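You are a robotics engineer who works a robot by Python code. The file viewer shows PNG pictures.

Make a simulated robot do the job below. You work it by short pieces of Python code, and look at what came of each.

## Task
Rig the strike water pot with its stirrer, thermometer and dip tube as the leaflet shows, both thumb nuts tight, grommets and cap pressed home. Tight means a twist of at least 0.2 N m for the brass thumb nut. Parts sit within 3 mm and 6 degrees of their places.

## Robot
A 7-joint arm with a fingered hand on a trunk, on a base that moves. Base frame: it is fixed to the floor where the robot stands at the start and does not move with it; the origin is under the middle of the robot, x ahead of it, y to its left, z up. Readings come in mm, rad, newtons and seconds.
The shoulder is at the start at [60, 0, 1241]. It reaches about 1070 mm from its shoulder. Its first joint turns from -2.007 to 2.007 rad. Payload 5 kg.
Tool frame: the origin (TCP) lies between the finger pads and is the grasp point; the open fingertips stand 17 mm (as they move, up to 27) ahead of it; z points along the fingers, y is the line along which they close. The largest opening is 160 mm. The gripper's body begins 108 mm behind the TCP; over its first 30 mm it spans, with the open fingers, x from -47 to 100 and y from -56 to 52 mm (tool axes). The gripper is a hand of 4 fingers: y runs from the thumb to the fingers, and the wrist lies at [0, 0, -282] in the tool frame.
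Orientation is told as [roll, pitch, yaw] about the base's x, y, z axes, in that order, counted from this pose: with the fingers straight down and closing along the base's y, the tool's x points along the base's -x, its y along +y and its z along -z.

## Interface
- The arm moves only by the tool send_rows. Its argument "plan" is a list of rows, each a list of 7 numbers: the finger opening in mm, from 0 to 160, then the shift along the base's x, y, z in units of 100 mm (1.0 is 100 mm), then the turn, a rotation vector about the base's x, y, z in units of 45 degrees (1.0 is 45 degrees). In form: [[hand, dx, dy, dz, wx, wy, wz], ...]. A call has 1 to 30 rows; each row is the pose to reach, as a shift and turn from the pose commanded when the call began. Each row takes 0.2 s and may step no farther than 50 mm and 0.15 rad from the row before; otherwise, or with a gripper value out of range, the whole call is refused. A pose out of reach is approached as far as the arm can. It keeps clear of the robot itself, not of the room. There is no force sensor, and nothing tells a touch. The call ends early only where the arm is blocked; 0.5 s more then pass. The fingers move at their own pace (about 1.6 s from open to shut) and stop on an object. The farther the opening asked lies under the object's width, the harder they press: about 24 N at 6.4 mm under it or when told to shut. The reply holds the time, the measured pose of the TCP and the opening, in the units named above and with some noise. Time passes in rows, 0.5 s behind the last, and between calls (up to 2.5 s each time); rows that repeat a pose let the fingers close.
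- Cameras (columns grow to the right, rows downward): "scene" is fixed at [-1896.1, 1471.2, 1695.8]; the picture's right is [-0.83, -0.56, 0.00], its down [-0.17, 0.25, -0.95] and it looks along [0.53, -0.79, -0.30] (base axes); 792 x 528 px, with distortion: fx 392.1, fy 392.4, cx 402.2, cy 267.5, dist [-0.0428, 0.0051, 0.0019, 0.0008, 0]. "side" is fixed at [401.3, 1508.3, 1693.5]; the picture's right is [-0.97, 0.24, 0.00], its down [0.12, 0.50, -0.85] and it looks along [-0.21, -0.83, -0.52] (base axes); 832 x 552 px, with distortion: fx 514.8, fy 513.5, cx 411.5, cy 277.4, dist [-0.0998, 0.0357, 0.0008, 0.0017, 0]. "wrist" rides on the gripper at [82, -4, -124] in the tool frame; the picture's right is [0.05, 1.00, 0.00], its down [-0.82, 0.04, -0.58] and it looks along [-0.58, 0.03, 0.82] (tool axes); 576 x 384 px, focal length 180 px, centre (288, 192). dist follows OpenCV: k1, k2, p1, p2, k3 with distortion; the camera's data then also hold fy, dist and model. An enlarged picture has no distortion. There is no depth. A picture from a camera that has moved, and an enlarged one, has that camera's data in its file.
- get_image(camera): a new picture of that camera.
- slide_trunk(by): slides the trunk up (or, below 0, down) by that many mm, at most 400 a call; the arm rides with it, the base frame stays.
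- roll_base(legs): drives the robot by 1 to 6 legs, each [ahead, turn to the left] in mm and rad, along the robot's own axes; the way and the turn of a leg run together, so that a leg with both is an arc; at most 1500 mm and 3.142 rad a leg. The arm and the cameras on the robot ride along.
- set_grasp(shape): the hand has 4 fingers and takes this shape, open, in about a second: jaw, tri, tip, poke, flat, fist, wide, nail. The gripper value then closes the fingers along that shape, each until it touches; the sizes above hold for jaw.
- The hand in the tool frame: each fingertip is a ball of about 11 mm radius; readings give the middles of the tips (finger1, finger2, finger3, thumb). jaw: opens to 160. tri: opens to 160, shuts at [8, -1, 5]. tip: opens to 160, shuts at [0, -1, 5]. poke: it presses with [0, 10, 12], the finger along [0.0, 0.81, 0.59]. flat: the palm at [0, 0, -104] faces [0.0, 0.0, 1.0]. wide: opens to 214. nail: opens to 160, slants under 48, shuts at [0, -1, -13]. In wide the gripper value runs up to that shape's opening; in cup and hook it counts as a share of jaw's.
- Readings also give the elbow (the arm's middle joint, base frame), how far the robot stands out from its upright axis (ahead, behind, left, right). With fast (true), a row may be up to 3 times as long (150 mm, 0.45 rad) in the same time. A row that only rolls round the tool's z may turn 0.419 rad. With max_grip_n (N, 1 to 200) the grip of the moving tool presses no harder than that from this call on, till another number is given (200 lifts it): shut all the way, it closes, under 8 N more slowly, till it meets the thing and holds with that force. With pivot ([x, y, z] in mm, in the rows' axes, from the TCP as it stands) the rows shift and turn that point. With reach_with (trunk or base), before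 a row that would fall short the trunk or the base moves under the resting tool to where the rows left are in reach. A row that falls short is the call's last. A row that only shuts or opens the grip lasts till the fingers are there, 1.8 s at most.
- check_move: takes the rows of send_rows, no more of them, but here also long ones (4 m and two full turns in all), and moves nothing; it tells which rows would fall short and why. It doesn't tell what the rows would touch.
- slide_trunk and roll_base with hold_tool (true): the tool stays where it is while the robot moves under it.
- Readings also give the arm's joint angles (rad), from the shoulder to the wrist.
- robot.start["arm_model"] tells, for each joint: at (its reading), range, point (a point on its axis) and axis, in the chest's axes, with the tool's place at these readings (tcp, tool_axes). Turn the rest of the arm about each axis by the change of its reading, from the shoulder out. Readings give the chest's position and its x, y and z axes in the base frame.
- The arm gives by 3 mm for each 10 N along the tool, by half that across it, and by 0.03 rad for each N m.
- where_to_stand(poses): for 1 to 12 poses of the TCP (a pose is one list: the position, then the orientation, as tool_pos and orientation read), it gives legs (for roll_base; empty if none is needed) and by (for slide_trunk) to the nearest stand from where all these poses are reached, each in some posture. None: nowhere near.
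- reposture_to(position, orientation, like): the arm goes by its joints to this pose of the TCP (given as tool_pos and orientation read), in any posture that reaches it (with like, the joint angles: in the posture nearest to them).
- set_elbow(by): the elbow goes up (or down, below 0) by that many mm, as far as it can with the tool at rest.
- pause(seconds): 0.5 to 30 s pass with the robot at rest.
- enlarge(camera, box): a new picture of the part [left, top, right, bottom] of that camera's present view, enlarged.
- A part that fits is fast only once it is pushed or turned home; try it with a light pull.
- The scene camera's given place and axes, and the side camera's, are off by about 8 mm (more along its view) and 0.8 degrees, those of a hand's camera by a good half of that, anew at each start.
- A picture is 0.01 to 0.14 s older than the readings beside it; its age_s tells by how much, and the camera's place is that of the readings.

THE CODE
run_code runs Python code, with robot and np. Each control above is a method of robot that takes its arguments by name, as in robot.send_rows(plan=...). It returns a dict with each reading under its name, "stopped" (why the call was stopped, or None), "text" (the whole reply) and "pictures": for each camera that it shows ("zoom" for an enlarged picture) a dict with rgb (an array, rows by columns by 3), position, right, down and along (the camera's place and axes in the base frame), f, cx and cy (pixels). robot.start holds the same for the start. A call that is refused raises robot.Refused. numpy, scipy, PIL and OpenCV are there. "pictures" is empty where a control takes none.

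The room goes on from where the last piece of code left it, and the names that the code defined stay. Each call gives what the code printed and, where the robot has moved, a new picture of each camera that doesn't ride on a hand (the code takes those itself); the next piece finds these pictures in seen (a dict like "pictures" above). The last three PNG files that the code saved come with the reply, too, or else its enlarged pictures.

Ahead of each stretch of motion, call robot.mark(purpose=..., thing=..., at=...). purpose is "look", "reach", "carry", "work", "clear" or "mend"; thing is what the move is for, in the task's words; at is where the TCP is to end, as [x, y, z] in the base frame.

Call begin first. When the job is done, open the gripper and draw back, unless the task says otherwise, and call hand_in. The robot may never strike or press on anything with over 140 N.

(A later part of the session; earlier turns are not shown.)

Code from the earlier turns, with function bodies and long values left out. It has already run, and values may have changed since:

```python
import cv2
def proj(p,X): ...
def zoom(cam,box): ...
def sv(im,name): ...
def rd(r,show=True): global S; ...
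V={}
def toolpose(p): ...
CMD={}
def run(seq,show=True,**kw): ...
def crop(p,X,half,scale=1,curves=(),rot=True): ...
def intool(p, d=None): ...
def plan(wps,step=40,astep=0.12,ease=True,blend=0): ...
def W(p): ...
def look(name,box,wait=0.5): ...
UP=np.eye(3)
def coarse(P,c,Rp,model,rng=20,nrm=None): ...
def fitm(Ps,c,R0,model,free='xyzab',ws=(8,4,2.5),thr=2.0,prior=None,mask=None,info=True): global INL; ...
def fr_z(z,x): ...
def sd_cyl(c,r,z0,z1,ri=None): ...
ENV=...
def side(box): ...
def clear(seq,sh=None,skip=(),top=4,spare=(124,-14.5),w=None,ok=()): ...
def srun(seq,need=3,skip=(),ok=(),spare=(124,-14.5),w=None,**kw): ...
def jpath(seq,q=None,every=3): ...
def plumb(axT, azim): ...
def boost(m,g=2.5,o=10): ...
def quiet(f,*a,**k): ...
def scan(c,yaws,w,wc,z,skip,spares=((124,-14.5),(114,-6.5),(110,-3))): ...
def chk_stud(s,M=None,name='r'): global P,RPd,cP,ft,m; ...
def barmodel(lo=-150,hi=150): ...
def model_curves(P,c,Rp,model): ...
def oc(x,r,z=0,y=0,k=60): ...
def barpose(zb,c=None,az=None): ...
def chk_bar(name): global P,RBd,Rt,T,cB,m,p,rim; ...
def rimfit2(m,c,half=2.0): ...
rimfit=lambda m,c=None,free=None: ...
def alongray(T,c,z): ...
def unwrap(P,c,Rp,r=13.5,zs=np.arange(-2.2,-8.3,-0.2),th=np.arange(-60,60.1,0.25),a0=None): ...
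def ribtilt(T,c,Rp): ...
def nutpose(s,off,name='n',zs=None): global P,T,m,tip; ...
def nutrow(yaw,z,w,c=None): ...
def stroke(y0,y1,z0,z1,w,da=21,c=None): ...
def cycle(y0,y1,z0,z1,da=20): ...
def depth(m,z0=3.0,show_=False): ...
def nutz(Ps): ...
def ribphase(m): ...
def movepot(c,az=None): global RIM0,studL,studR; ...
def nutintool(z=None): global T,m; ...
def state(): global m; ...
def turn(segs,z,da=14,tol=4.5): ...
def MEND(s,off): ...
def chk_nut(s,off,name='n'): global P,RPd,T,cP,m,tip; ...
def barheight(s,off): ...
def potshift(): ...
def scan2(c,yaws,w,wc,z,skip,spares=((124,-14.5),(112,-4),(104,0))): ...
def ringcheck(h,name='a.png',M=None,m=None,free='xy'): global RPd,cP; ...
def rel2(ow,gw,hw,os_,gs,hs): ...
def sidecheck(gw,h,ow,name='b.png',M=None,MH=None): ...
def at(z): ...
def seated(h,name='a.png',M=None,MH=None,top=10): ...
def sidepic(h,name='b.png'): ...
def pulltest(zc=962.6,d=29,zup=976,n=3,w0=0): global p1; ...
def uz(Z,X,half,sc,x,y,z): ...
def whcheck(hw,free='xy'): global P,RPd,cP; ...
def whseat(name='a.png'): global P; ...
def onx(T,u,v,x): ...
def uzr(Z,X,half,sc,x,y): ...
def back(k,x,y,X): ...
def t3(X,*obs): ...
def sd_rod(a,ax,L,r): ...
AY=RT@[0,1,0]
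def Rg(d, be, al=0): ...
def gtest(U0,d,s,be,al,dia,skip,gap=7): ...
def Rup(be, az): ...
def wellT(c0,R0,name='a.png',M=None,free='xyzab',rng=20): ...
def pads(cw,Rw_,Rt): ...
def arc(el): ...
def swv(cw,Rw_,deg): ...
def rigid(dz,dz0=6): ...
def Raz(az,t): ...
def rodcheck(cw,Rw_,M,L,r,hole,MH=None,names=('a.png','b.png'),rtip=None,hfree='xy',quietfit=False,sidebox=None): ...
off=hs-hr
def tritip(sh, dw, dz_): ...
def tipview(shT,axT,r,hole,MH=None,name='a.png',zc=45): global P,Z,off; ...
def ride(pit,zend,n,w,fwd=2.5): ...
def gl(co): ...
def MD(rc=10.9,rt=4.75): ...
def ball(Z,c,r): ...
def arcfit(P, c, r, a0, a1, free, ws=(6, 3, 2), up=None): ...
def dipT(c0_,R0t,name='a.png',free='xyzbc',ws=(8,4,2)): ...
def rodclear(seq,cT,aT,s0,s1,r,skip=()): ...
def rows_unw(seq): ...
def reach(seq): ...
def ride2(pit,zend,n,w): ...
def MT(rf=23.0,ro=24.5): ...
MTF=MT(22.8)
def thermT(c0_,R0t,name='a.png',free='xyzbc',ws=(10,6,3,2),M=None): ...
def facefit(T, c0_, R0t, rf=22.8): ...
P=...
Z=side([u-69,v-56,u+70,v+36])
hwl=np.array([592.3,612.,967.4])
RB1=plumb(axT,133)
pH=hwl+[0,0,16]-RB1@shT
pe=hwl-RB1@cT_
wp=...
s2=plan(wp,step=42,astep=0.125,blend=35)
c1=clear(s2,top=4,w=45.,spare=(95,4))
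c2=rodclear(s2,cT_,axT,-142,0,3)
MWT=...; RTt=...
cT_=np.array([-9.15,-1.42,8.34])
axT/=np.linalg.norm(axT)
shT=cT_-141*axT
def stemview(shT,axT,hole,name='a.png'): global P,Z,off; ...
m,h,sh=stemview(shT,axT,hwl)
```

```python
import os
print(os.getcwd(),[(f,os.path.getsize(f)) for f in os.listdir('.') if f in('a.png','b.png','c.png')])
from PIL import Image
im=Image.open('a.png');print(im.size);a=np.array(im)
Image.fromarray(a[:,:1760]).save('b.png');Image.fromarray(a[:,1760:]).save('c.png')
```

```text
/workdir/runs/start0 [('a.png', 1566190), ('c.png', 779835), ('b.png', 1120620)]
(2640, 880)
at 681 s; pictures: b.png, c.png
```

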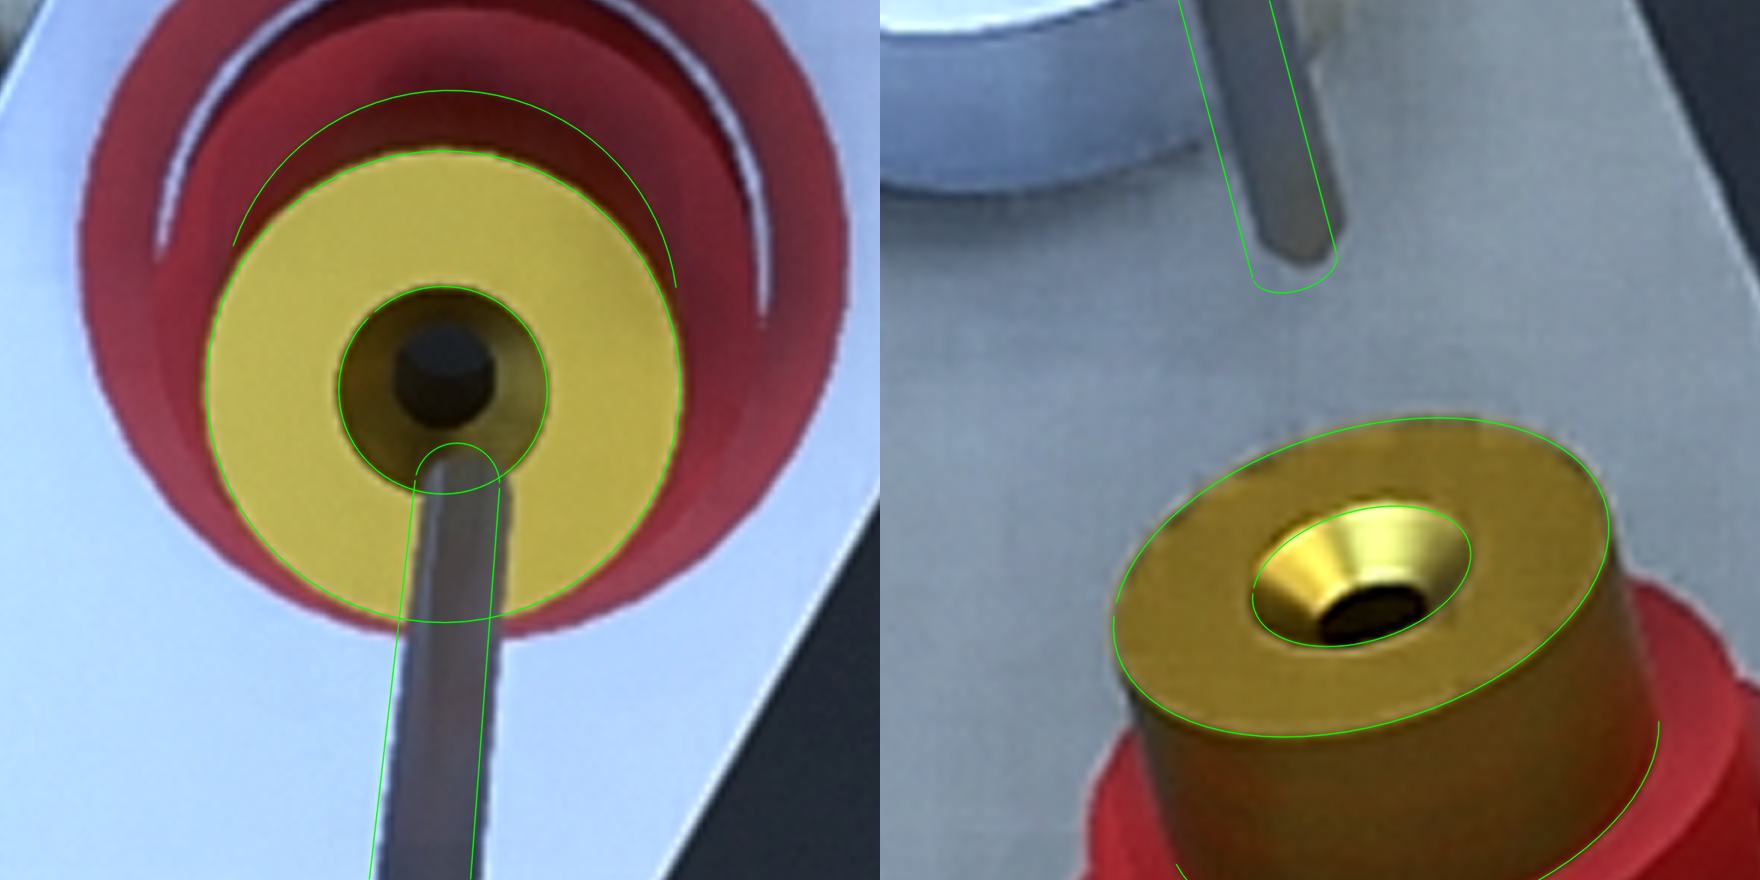

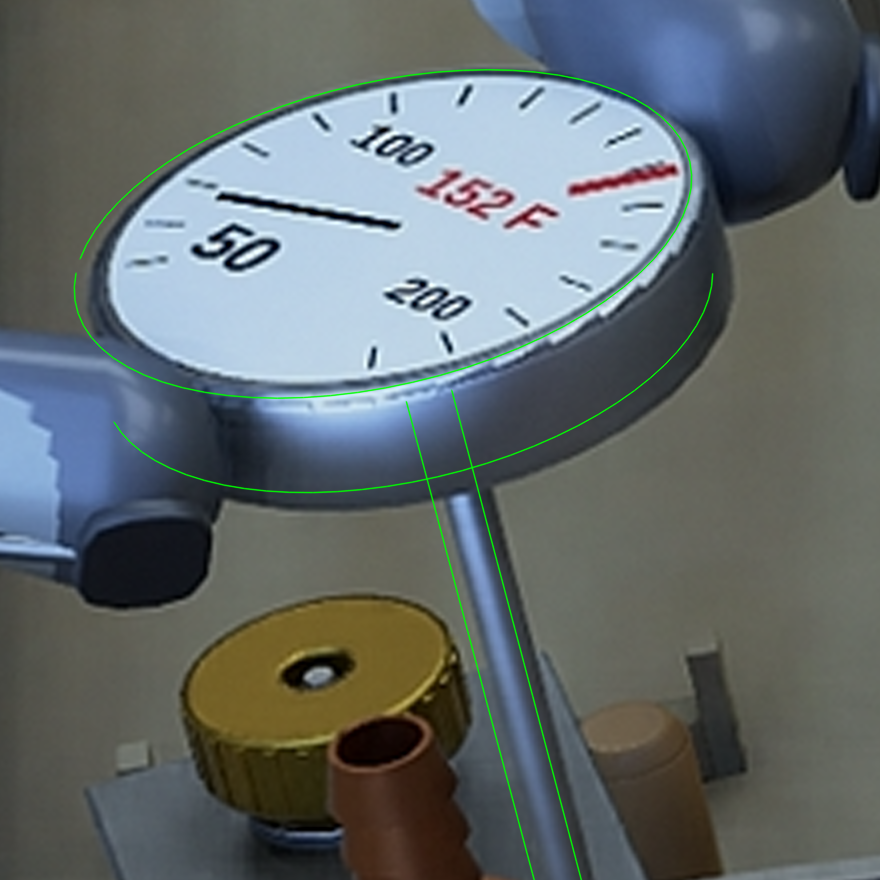

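```python
X=tritip(sh,(11/6,14/6),(8/8,-45/8));p,Rt=toolpose(m);shT=Rt.T@(X-p);print(shT);a2=cT_-shT;print(np.linalg.norm(a2),Rt@a2/np.linalg.norm(a2))
def stemview(shT,axT,hole):
    global P,Z,off
    m=look('h',[240,160,336,352],0);P=W(m);p,Rt=toolpose(m);sh=p+Rt@shT;RW=fr_z(Rt@axT,[1,0,0])
    h,_=fitm(P,coarse(P,hole,UP,MWT,14),UP,MWT,free='xy',ws=(3,2));print('  shoulder-hole',(sh-h).round(2),'axis',RW[:,2].round(4).tolist())
    d0=max(0,h[2]-sh[2]);TM=[('s',d0,138,1.85),('c',d0,1.85,'near')]
    a=crop(boost(P,1.2),h+[0,0,4],73.4,6,model_curves(P,sh,RW,TM)+model_curves(P,h,UP,MWT))
    u,v=proj(side([0,0,832,552]),h+[0,0,75]);Z=side([u-69,v-46,u+70,v+46])
    hs,_=fitm(Z,coarse(Z,h,UP,MWT,10),UP,MWT,free='xy',ws=(3,2));off=hs-h
    b=crop(boost(Z,1.4),hs+[0,0,4],55,8,model_curves(Z,sh+off,RW,TM)+model_curves(Z,hs,UP,MWT),rot=False)
    n=min(a.shape[0],b.shape[0]);sv(np.hstack([a[:n],b[:n]]),'a.png');return m,h,sh
d=h+[0,0,4]-X;print(d)
run(plan([(CMD['p']+d,None,None)],step=5))
m,h,sh=stemview(shT,axT,hwl)
```

```text
point [590.51 610.33 987.08] miss [0.17 0.17] moved [-0.56 -0.4   2.11]
[-134.42   -2.8    68.3 ]
138.8892689863533 [0.01 0.   1.  ]
[  0.89   1.59 -15.68]
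t 682.7 pos [597.4, 611.6, 1121.1] ori [0.004, 1.126, -0.811] w 44.6 q [0.133, 0.937, 0.346, 1.023, 0.063, 2.059, -1.136]  
 cam-tool [ 597.7   610.82 1121.43] err [ 1.07 -1.08 -0.14] rot err mrad [-1.73  3.46 -1.06]
  fit [592.17 611.72 967.4 ] axis [0.0, 0.0, 1.0]   inl 0.72 rms 0.32
  shoulder-hole [1.03 0.19 3.3 ] axis [0.0033, 0.0013, 1.0]
  fit [592.61 613.58 967.4 ] axis [0.0, 0.0, 1.0]   inl 0.81 rms 0.22
at 683 s; pictures: scene, side, a.png
```

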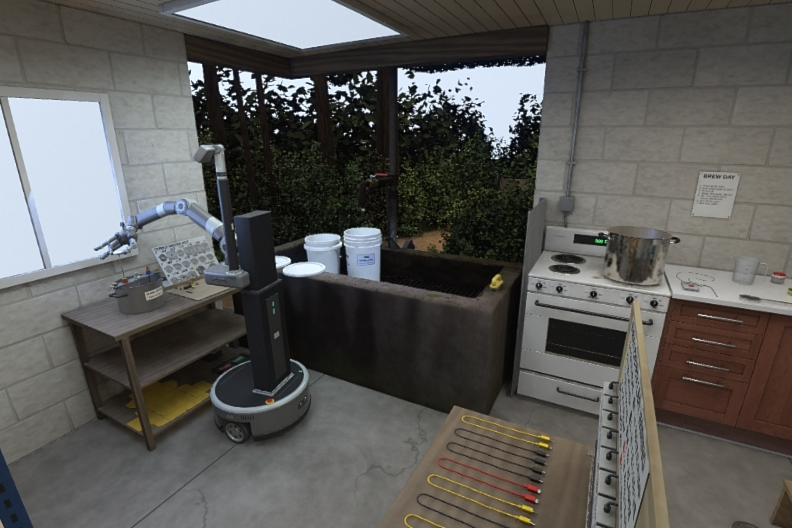

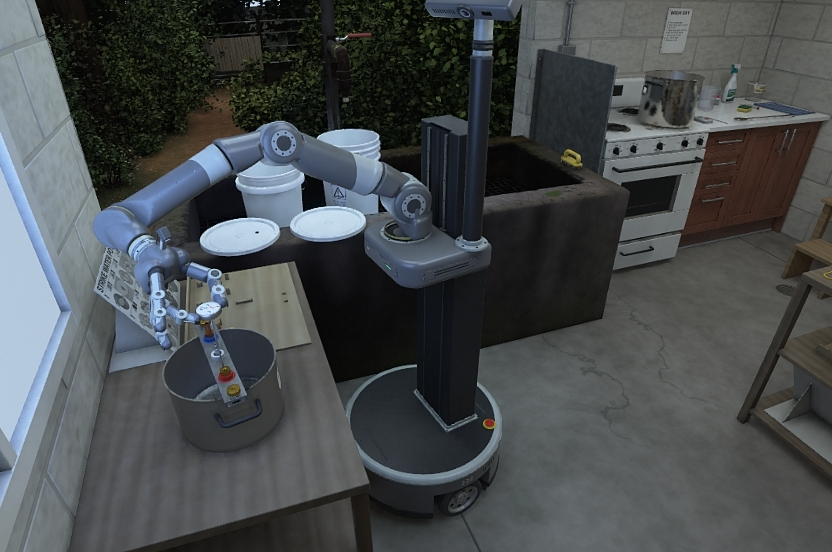

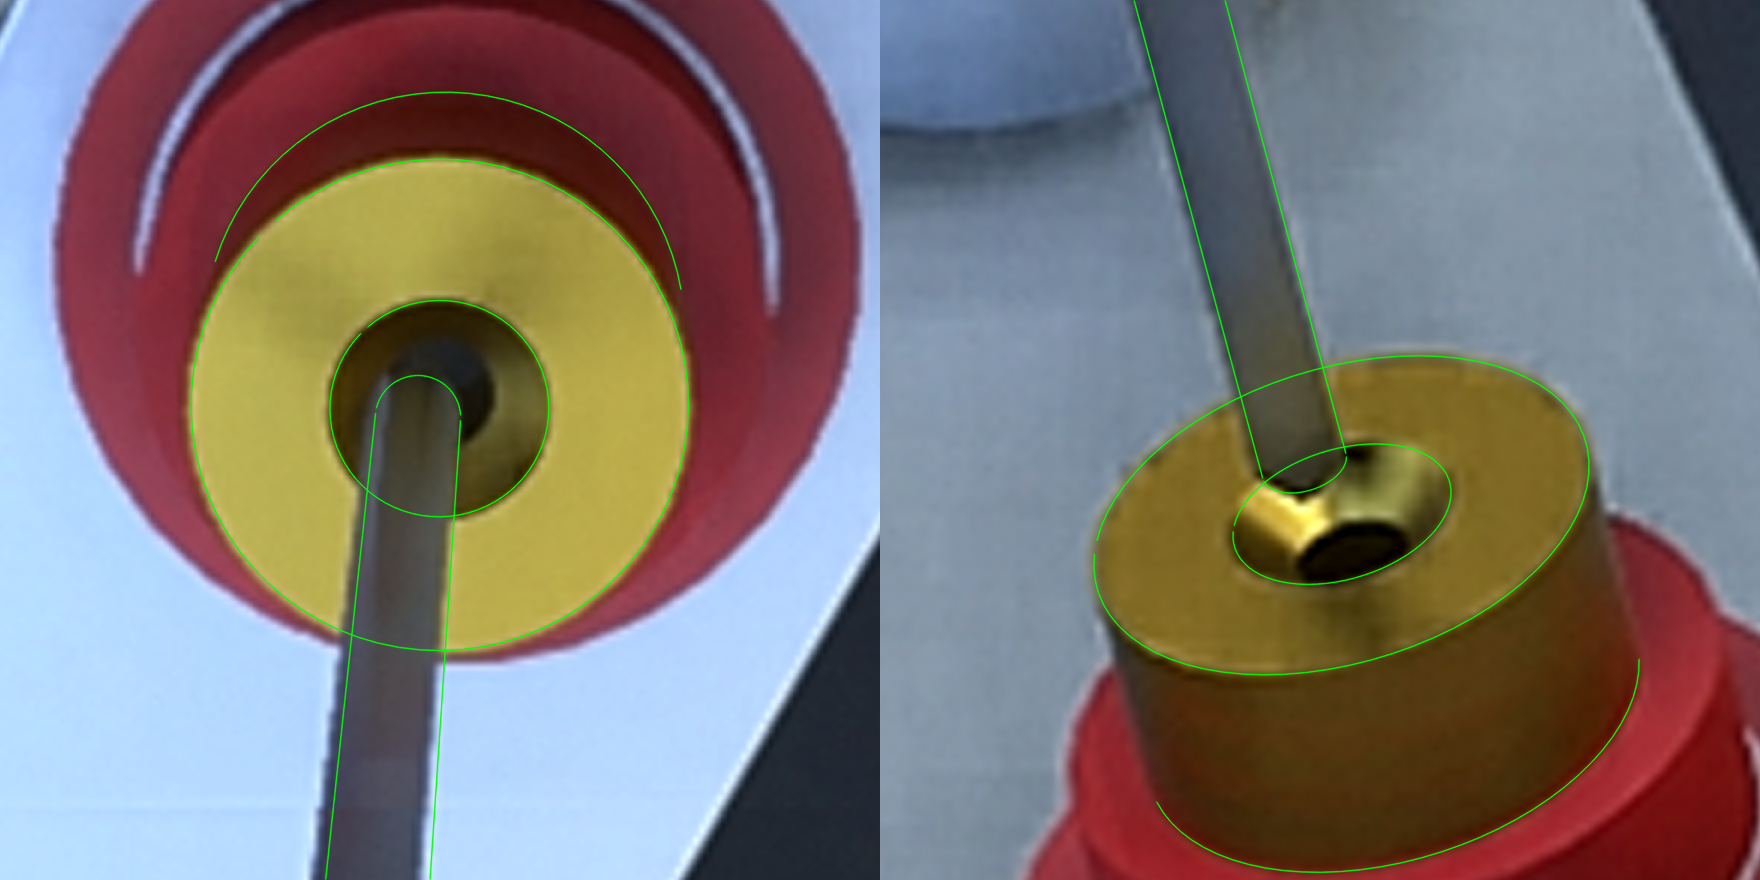

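```python
shT=shT+[0,0.3,0]
pS=CMD['p']+[-1.25,-0.4,0];dn=np.array([0.005,0.002,1.])
run([(pS-dn*d,CMD['R'],0.) for d in (0.5,2,4,6,8.5,11.5,15,20,26,33,38)])
print(S['fingertips'])
m,h,sh=stemview(shT,axT,hwl)
p,Rt=toolpose(m);a_=Rt@axT;print('at top',(sh+a_*(h[2]-sh[2])/a_[2]-h).round(2))
T=intool(look('t',[240,128,336,320],0));sv(crop(boost(T,1.0),cT_+axT*5,280,1.5,model_curves(T,cT_,fr_z(axT,[0,1,0]),MTF+[('c',16,24.7,'near'),('c',6.5,24.7,'near')])),'b.png')
```

```text
t 685.4 pos [594.3, 611.6, 1083.5] ori [0.008, 1.125, -0.812] w 44.6 q [0.136, 0.965, 0.342, 1.068, 0.087, 1.991, -1.157]  
 cam-tool [ 593.63  611.62 1083.41] err [-1.56  0.2  -0.16] rot err mrad [-3.53  1.15 -1.73]
[[29.7, 106.0, -0.4], [0.6, 31.2, 5.8], [-30.3, 94.8, 4.7], [0.0, -35.4, 4.1]]
  fit [591.17 612.11 967.4 ] axis [0.0, 0.0, 1.0]   inl 0.72 rms 0.26
  shoulder-hole [ -1.48   0.54 -34.73] axis [0.001, 0.0031, 1.0]
  fit [592.07 613.1  967.4 ] axis [0.0, 0.0, 1.0]   inl 0.79 rms 0.21
at top [-1.44  0.65  0.  ]
at 685 s; pictures: scene, side, a.png, b.png
```

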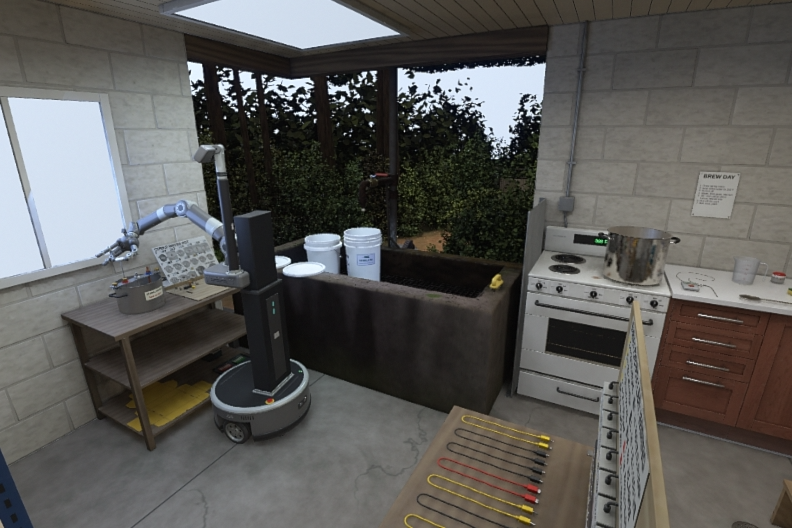

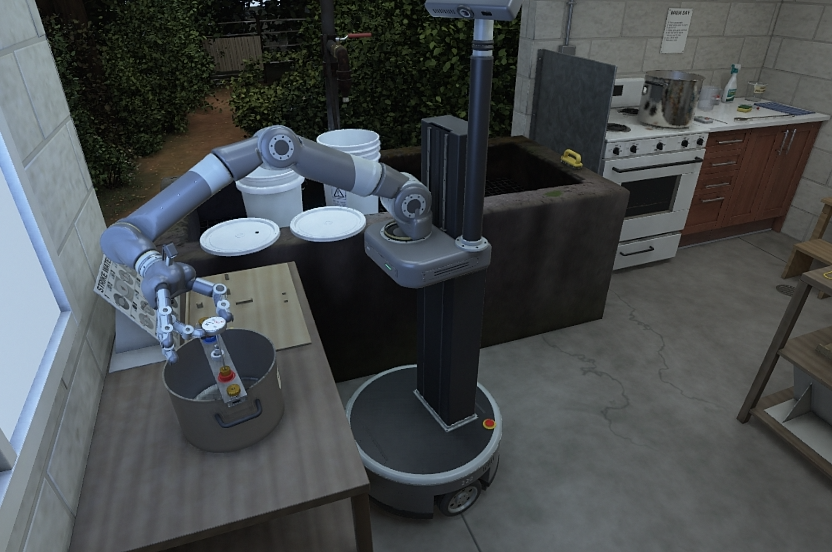

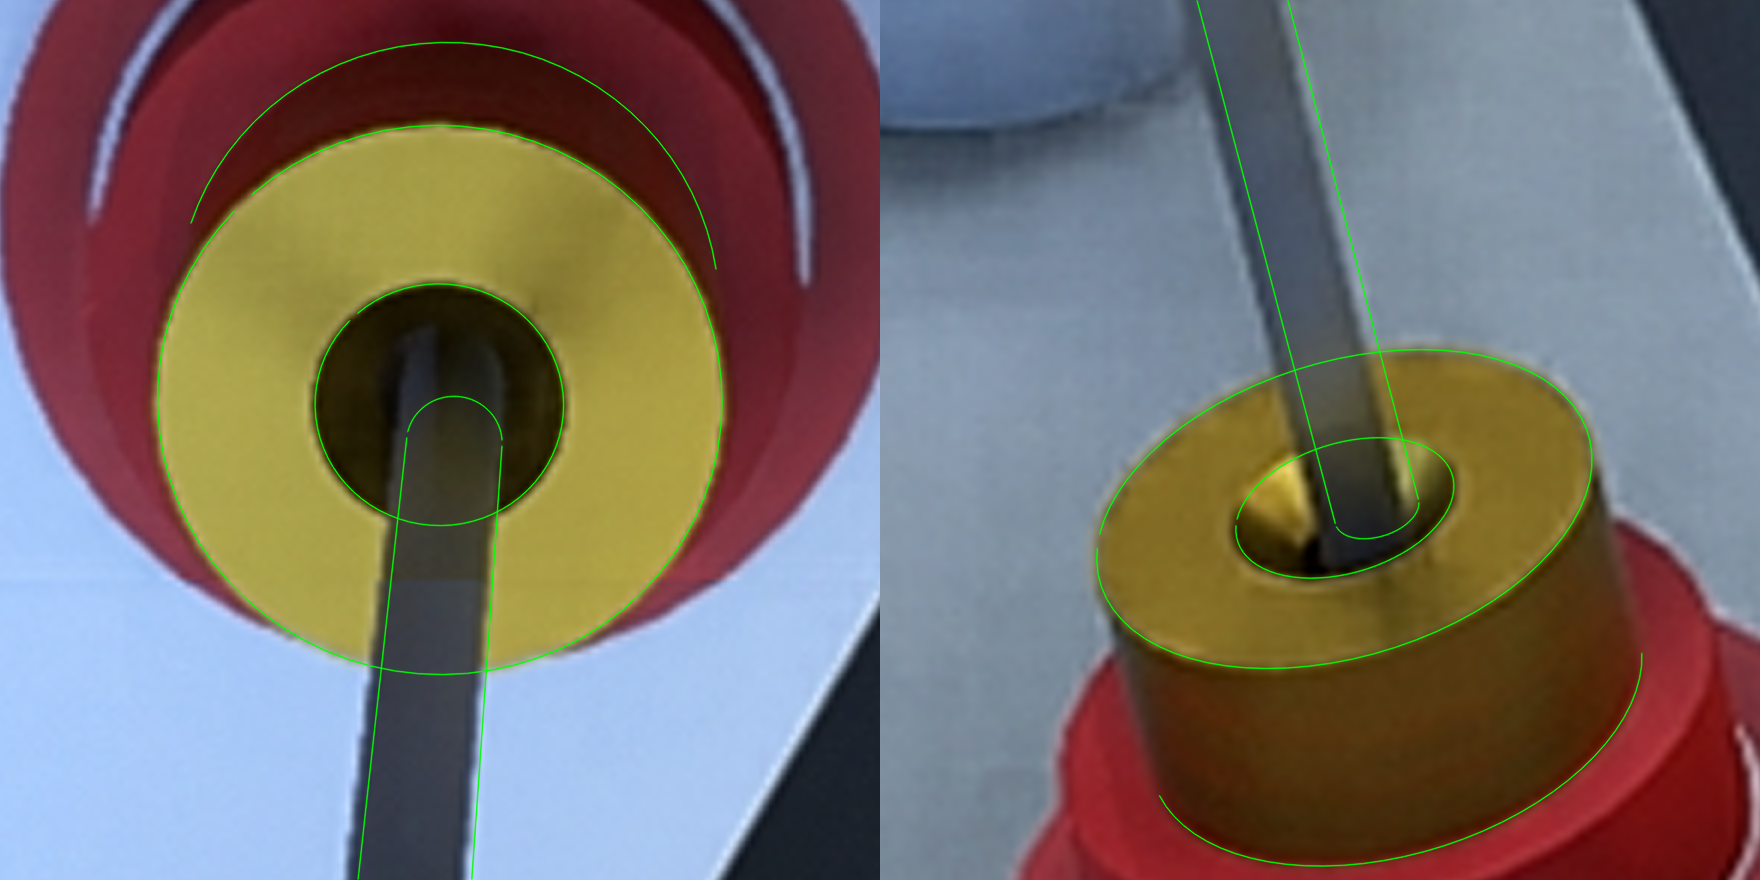

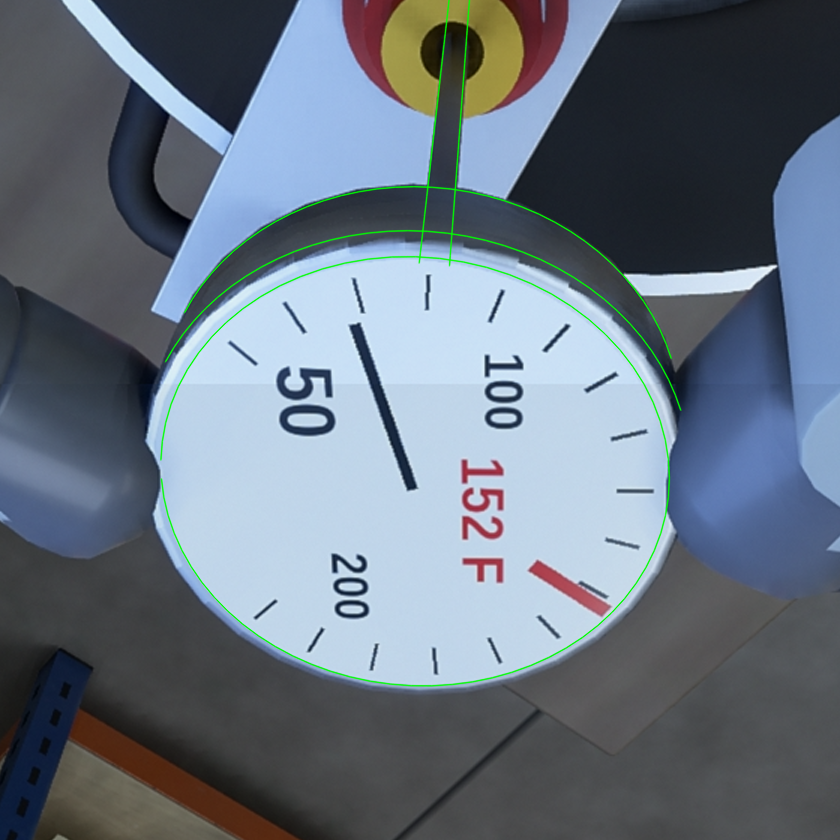

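```python
pS=CMD['p']+[1.2,0.0,0];dn=np.array([0.002,0.002,1.])
run([(pS-dn*d,CMD['R'],0.) for d in (2,7,14,22,30,38,45,50)])
print(S['fingertips'])
def sidestem():
    m=look('t',[240,128,336,320],0);p,Rt=toolpose(m);cW=p+Rt@cT_;RW=fr_z(Rt@axT,[1,0,0]);T=intool(m)
    u,v=proj(side([0,0,832,552]),hwl+[0,0,40]);Z=side([u-69,v-46,u+70,v+46])
    hs,_=fitm(Z,np.array([592.5,613.5,967.4]),UP,MWT,free='xy',ws=(3,2))
    gs,_=fitm(Z,np.array([592.55,613.16,955.4]),UP,[('c',0,14.45,'near'),('c',-10,14.45,'near')],free='xy',ws=(3,2))
    MF=[('c',17,22.8,'all')];c2,_=fitm(Z,coarse(Z,cW+[1,1.5,0],RW,MF,10),RW,MF,free='xy',ws=(4,2));print('  dial-well (side)',(c2-hs).round(2),'well-grommet',(hs-gs).round(2))
    cur=model_curves(Z,hs,UP,MWT)+model_curves(Z,c2,RW,MF+[('s',-(c2[2]-967.4),0,1.85),('c',0,6,'near')])
    sv(crop(boost(Z,1.2),(hs+c2)/2+[0,0,5],130,4,cur,rot=False),'a.png')
    sv(crop(boost(T,1.0),cT_+axT*5,280,1.5,model_curves(T,cT_,fr_z(axT,[0,1,0]),MTF+[('c',16,24.7,'near'),('c',6.5,24.7,'near')])),'b.png');return hs,c2
hs,c2=sidestem()
```

```text
t 687.5 pos [596.1, 608.7, 1033.3] ori [0.008, 1.125, -0.812] w 44.6 q [0.138, 1.033, 0.337, 1.073, 0.098, 1.934, -1.185]  
 cam-tool [ 596.46  608.12 1034.06] err [ 0.17 -3.2   0.49] rot err mrad [-2.63  3.05  0.49]
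[[29.7, 106.0, -0.4], [0.6, 31.2, 5.8], [-30.3, 94.8, 4.7], [0.0, -35.4, 4.1]]
  fit [592.28 612.95 967.4 ] axis [0.0, 0.0, 1.0]   inl 0.77 rms 0.20
  fit [592.57 613.03 955.4 ] axis [0.0, 0.0, 1.0]   inl 0.67 rms 0.32
  fit [ 593.33  611.98 1022.21] axis [0.003, 0.002, 1.0]   inl 0.86 rms 0.32
  dial-well (side) [ 1.05 -0.97 54.81] well-grommet [-0.29 -0.08 12.  ]
at 687 s; pictures: scene, side, a.png, b.png
```

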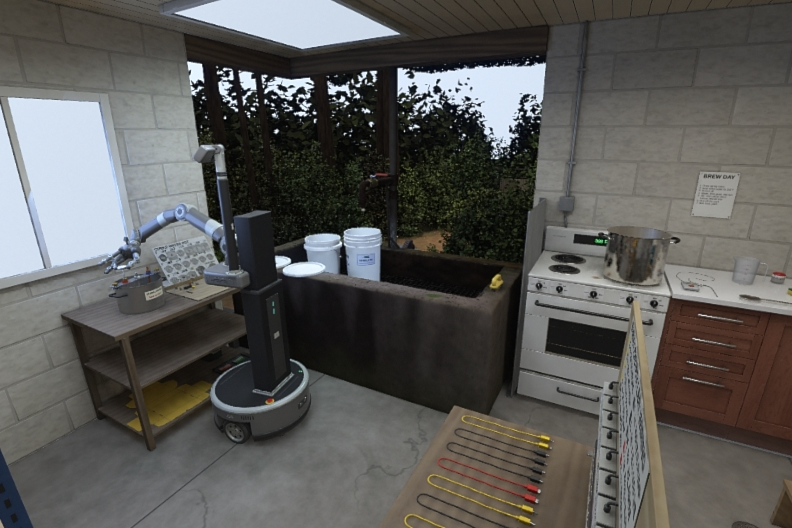

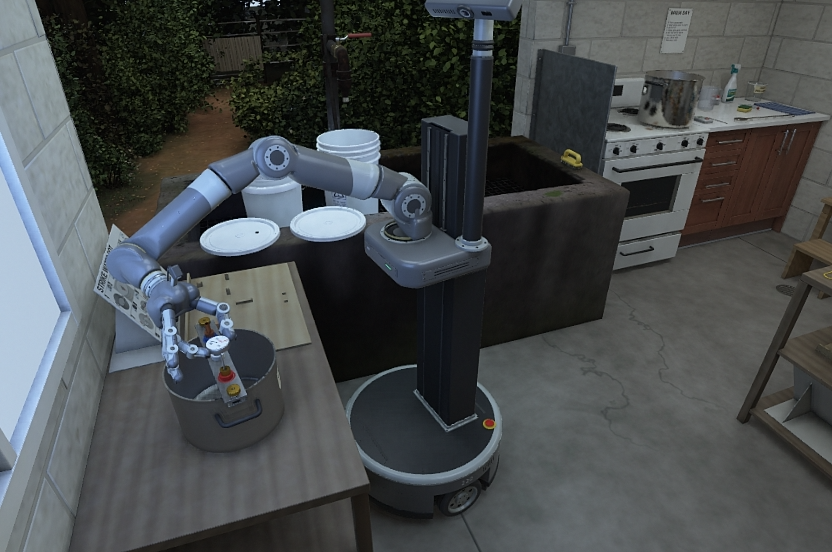

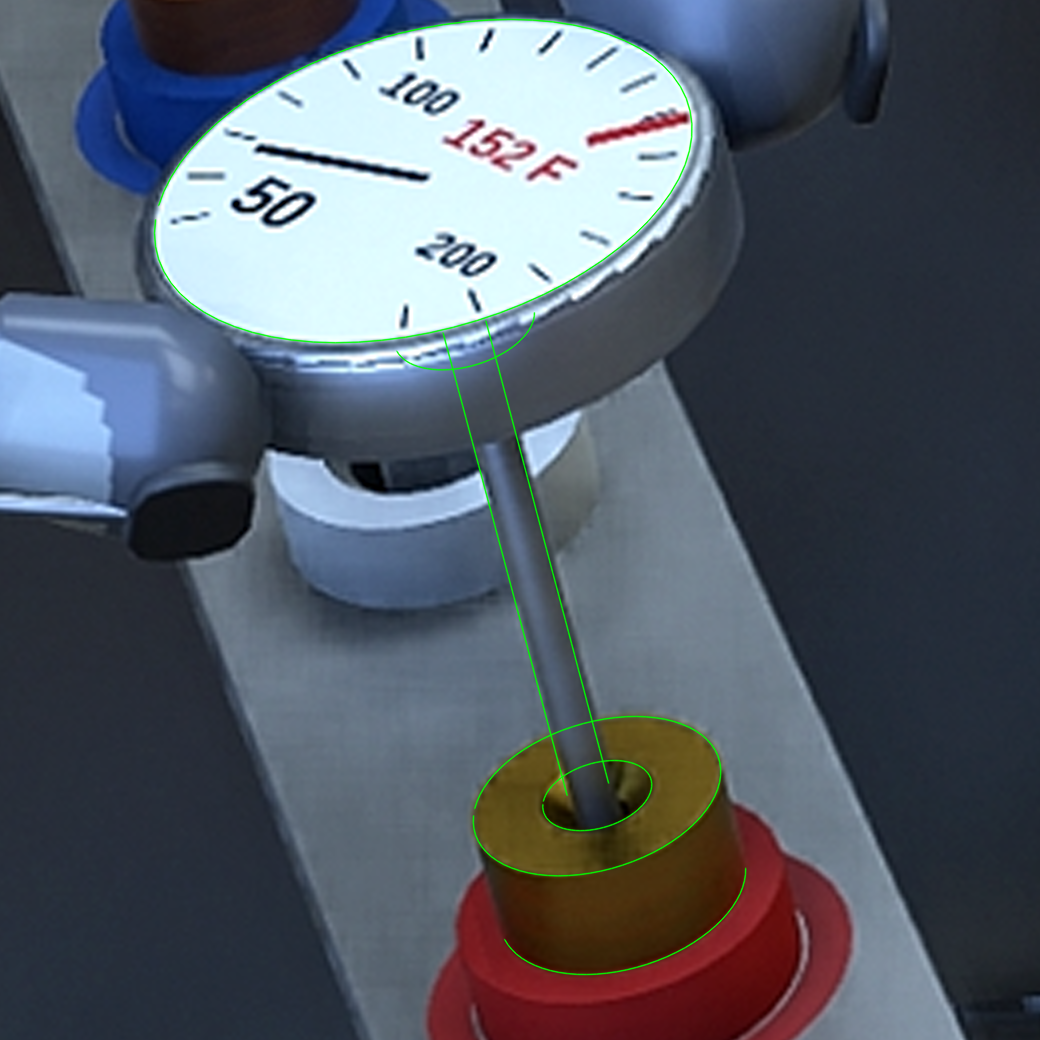

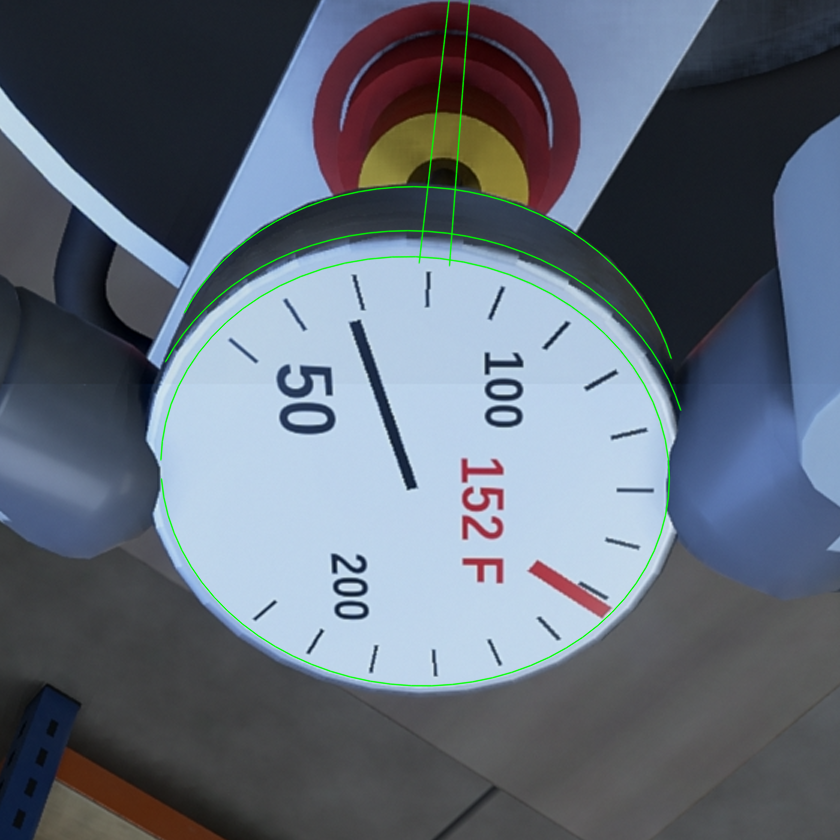

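```python
pS=CMD['p'].copy();tot=np.array([-0.5,0.6,-53.2])
seq=[(pS+tot*f,CMD['R'],0.) for f in (0.05,0.17,0.32,0.48,0.63,0.76,0.87,0.95,1.0)]
srun(seq,need=4,spare=(95,4),w=45.)
print(S['fingertips'])
hs,c2=sidestem()
```

```text
clear: th-well 11.9@8, f3-pot 14.5@8, f2-well 15.9@8, body-barbS 17.5@8
t 689.8 pos [595.1, 611.5, 981.0] ori [0.008, 1.125, -0.812] w 44.6 q [0.133, 1.108, 0.333, 1.079, 0.115, 1.862, -1.21]  
 cam-tool [593.23 612.05 978.51] err [-2.55  0.12 -1.86] rot err mrad [-2.45  1.82 -1.52]
[[29.7, 106.0, -0.4], [0.6, 31.2, 5.8], [-30.3, 94.8, 4.7], [0.0, -35.4, 4.1]]
  fit [591.92 613.37 967.4 ] axis [0.0, 0.0, 1.0]   inl 0.33 rms 0.34
  fit [592.5  612.91 955.4 ] axis [0.0, 0.0, 1.0]   inl 0.56 rms 0.32
  fit [591.29 612.9  966.66] axis [0.002, 0.002, 1.0]   inl 0.47 rms 0.32
  dial-well (side) [-0.63 -0.47 -0.74] well-grommet [-0.58  0.46 12.  ]
at 690 s; pictures: scene, side, a.png, b.png
```

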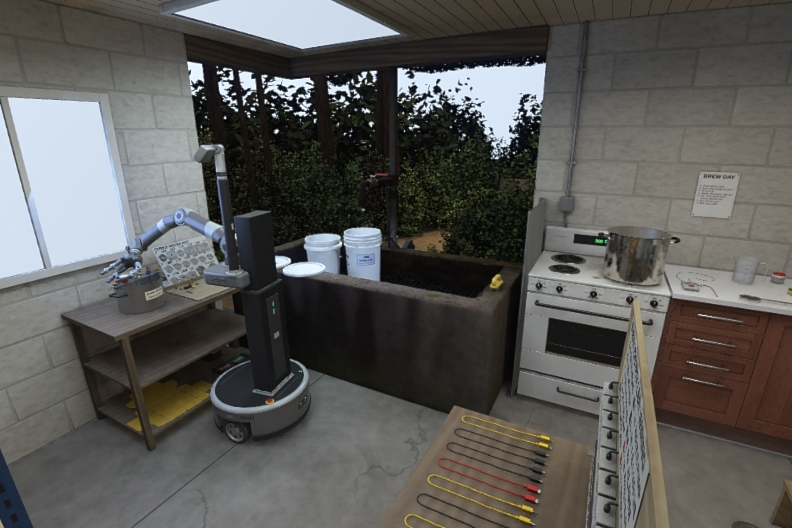

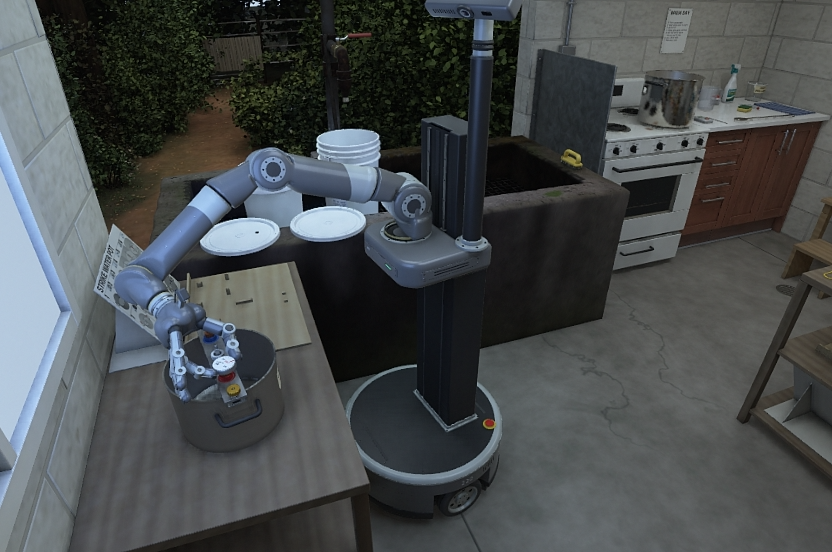

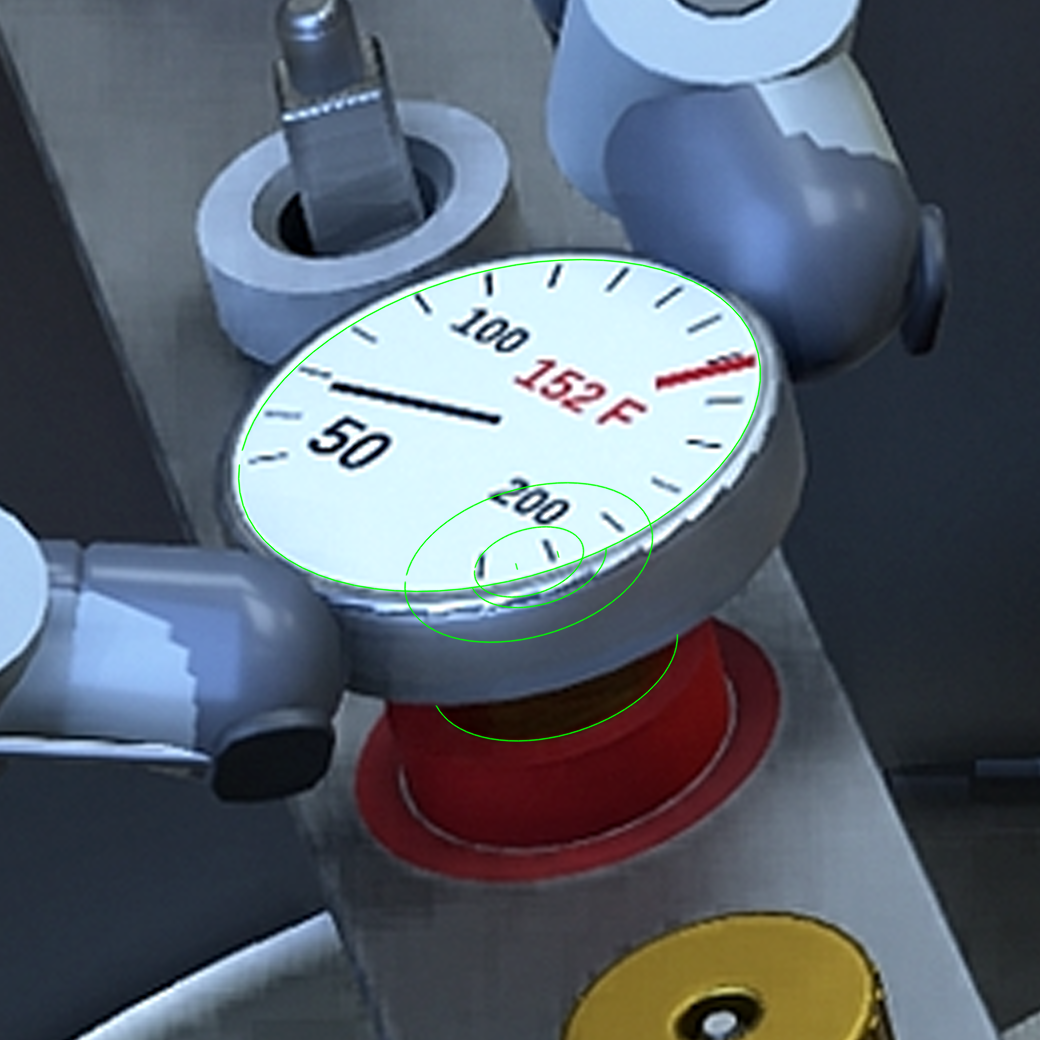

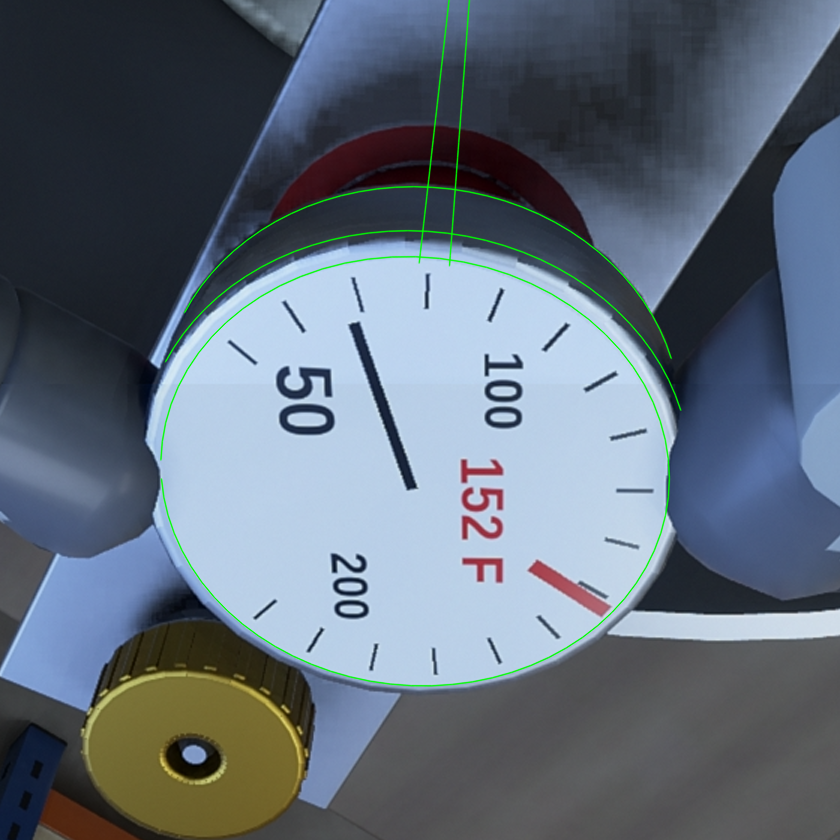

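```python
robot.mark(purpose='clear',thing='thermometer',at=CMD['p'].round(1).tolist())
srun([(CMD['p'],CMD['R'],72.)],need=4)
u,v=proj(side([0,0,832,552]),hwl+[0,0,10]);Z=side([u-69,v-46,u+70,v+46])
gs,_=fitm(Z,np.array([592.55,613.16,955.4]),UP,[('c',0,14.45,'near'),('c',-10,14.45,'near')],free='xy',ws=(3,2))
MF=[('c',17,22.8,'all')];c2,R2=fitm(Z,gs+[-0.3,0,12],UP,MF,free='xzab',ws=(4,2));print((c2-gs).round(2))
sv(crop(boost(Z,1.2),gs+[0,0,12],110,4,model_curves(Z,c2,R2,MF)+model_curves(Z,gs,UP,[('c',0,14.45,'near'),('c',-10,14.45,'near')]),rot=False),'a.png')
Zs=zoom('scene',[0,0,792,528]);u2,v2=proj(Zs,hwl);Zs=zoom('scene',[u2-30,v2-22,u2+36,v2+22]);sv(boost(Zs,1.5)['rgb'],'b.png')
```

```text
clear: body-barbS 17.5@0, th-shaft 21.0@0, th-well 24.4@0, th-bar 25.7@0
t 691.4 pos [595.3, 611.2, 980.7] ori [0.008, 1.125, -0.812] w 71.4 q [0.133, 1.108, 0.333, 1.077, 0.115, 1.862, -1.21]  
 cam-tool [593.21 612.06 978.43] err [-2.58  0.13 -1.95] rot err mrad [-2.4   2.07 -1.62]
  fit [592.62 612.92 955.4 ] axis [0.0, 0.0, 1.0]   inl 0.68 rms 0.41
  fit [591.71 612.92 967.19] axis [-0.002, 0.008, 1.0]   inl 0.72 rms 0.28
[-0.91  0.   11.79]
at 691 s; pictures: scene, side, a.png, b.png
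```

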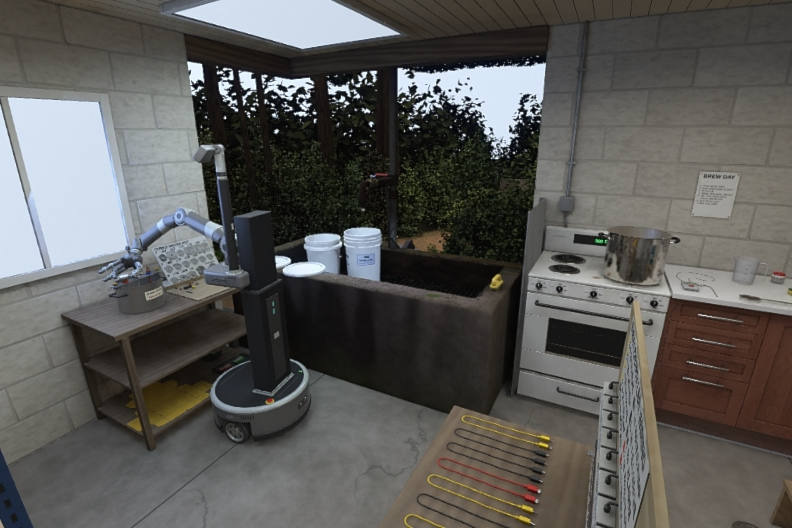

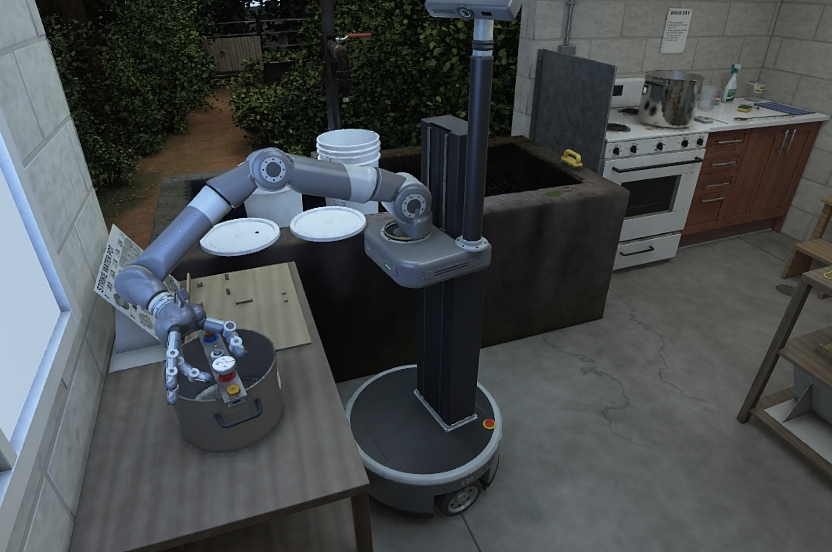

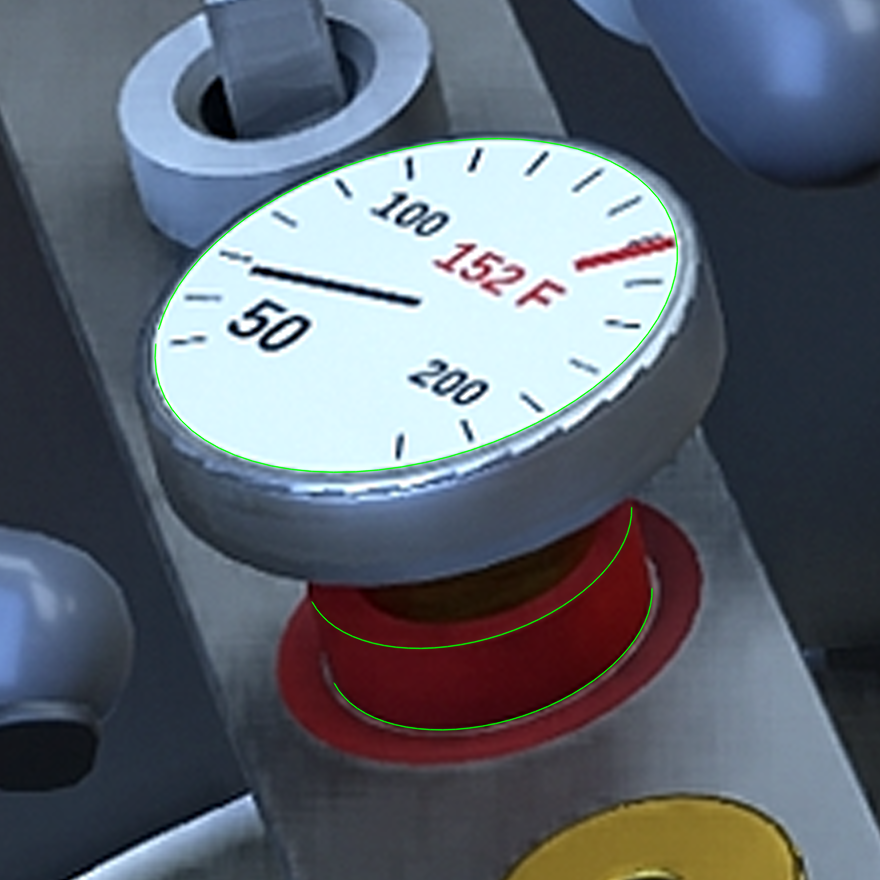

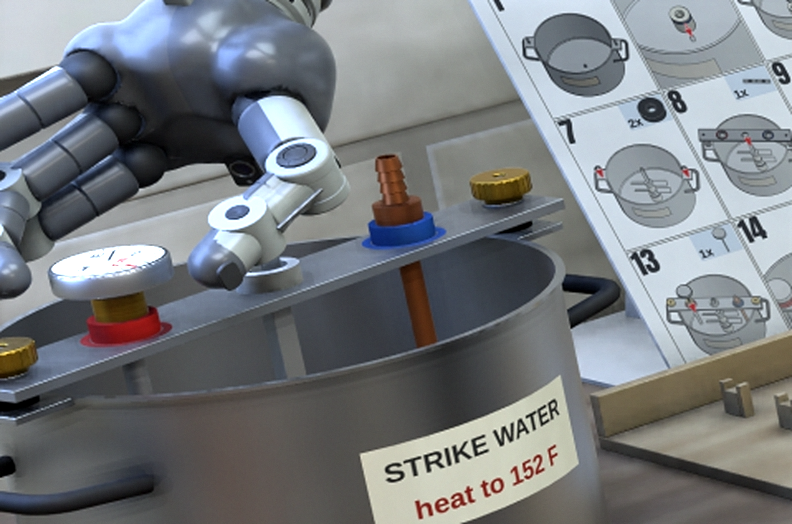

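```python
ENV['dialS']=sd_cyl([592,612.5],25,973,984.6)
# find stored wrist views of the crank and of the leaflet's lower row
def views(X,minscale=0):
    o=[]
    for k,m_ in V.items():
        try:
            P_=W(m_);uv=proj(P_,X);d=np.array(X)-P_['position'];H_,W_=P_['rgb'].shape[:2]
            if d@P_['along']>20 and 40<uv[0]<W_-40 and 40<uv[1]<H_-40: o.append((round(P_['f']/np.linalg.norm(d),1),k,(d/np.linalg.norm(d)).round(2).tolist()))
        except Exception as e: pass
    return sorted(o,reverse=True)[:8]
print(views([664,228,785]));print(views([820,60,810]));print(views([830,-70,810]))
Zs=zoom('scene',[0,0,792,528]);u2,v2=proj(Zs,[820,70,815]);Zs=zoom('scene',[u2-33,v2-22,u2+33,v2+22]);sv(cv2.resize(boost(Zs,1.3)['rgb'],None,fx=2,fy=2,interpolation=cv2.INTER_CUBIC),'a.png')
```

```text
[(np.float64(6.6), 'w2', [0.69, -0.28, -0.66]), (np.float64(5.9), 'w1', [0.63, -0.26, -0.73]), (np.float64(4.7), 'm15b', [-0.33, 0.78, -0.53]), (np.float64(4.7), 'm15', [-0.33, 0.78, -0.53]), (np.float64(4.5), 'm14', [-0.31, 0.75, -0.58]), (np.float64(4.4), 'q1', [0.12, 0.78, -0.61]), (np.float64(4.3), 'm16', [-0.3, 0.7, -0.65]), (np.float64(3.9), 'r1', [0.74, 0.29, -0.61])]
[(np.float64(3.4), 'm4', [0.72, 0.17, -0.67]), (np.float64(2.9), 'n7wide', [0.86, 0.39, -0.34]), (np.float64(2.7), 'r1', [0.91, -0.23, -0.36]), (np.float64(2.5), 'm31', [0.51, -0.25, -0.82]), (np.float64(1.9), 'm3', [0.58, -0.02, -0.81]), (np.float64(1.8), 'q2', [0.45, -0.73, -0.52]), (np.float64(1.7), 'q7', [0.27, -0.85, -0.44]), (np.float64(1.7), 'm2', [0.53, -0.46, -0.71])]
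[(np.float64(3.3), 'm4', [0.73, -0.22, -0.65]), (np.float64(3.1), 'n7wide', [0.93, 0.04, -0.36]), (np.float64(1.9), 'm3', [0.57, -0.24, -0.78]), (np.float64(1.7), 'm0', [0.65, 0.26, -0.71]), (np.float64(1.4), 's3', [0.34, -0.86, -0.38]), (np.float64(1.4), 'q7', [0.24, -0.89, -0.38]), (np.float64(1.4), 'q6', [0.24, -0.88, -0.42]), (np.float64(1.4), 'p6', [0.36, -0.86, -0.37])]
at 691 s; pictures: a.png
```

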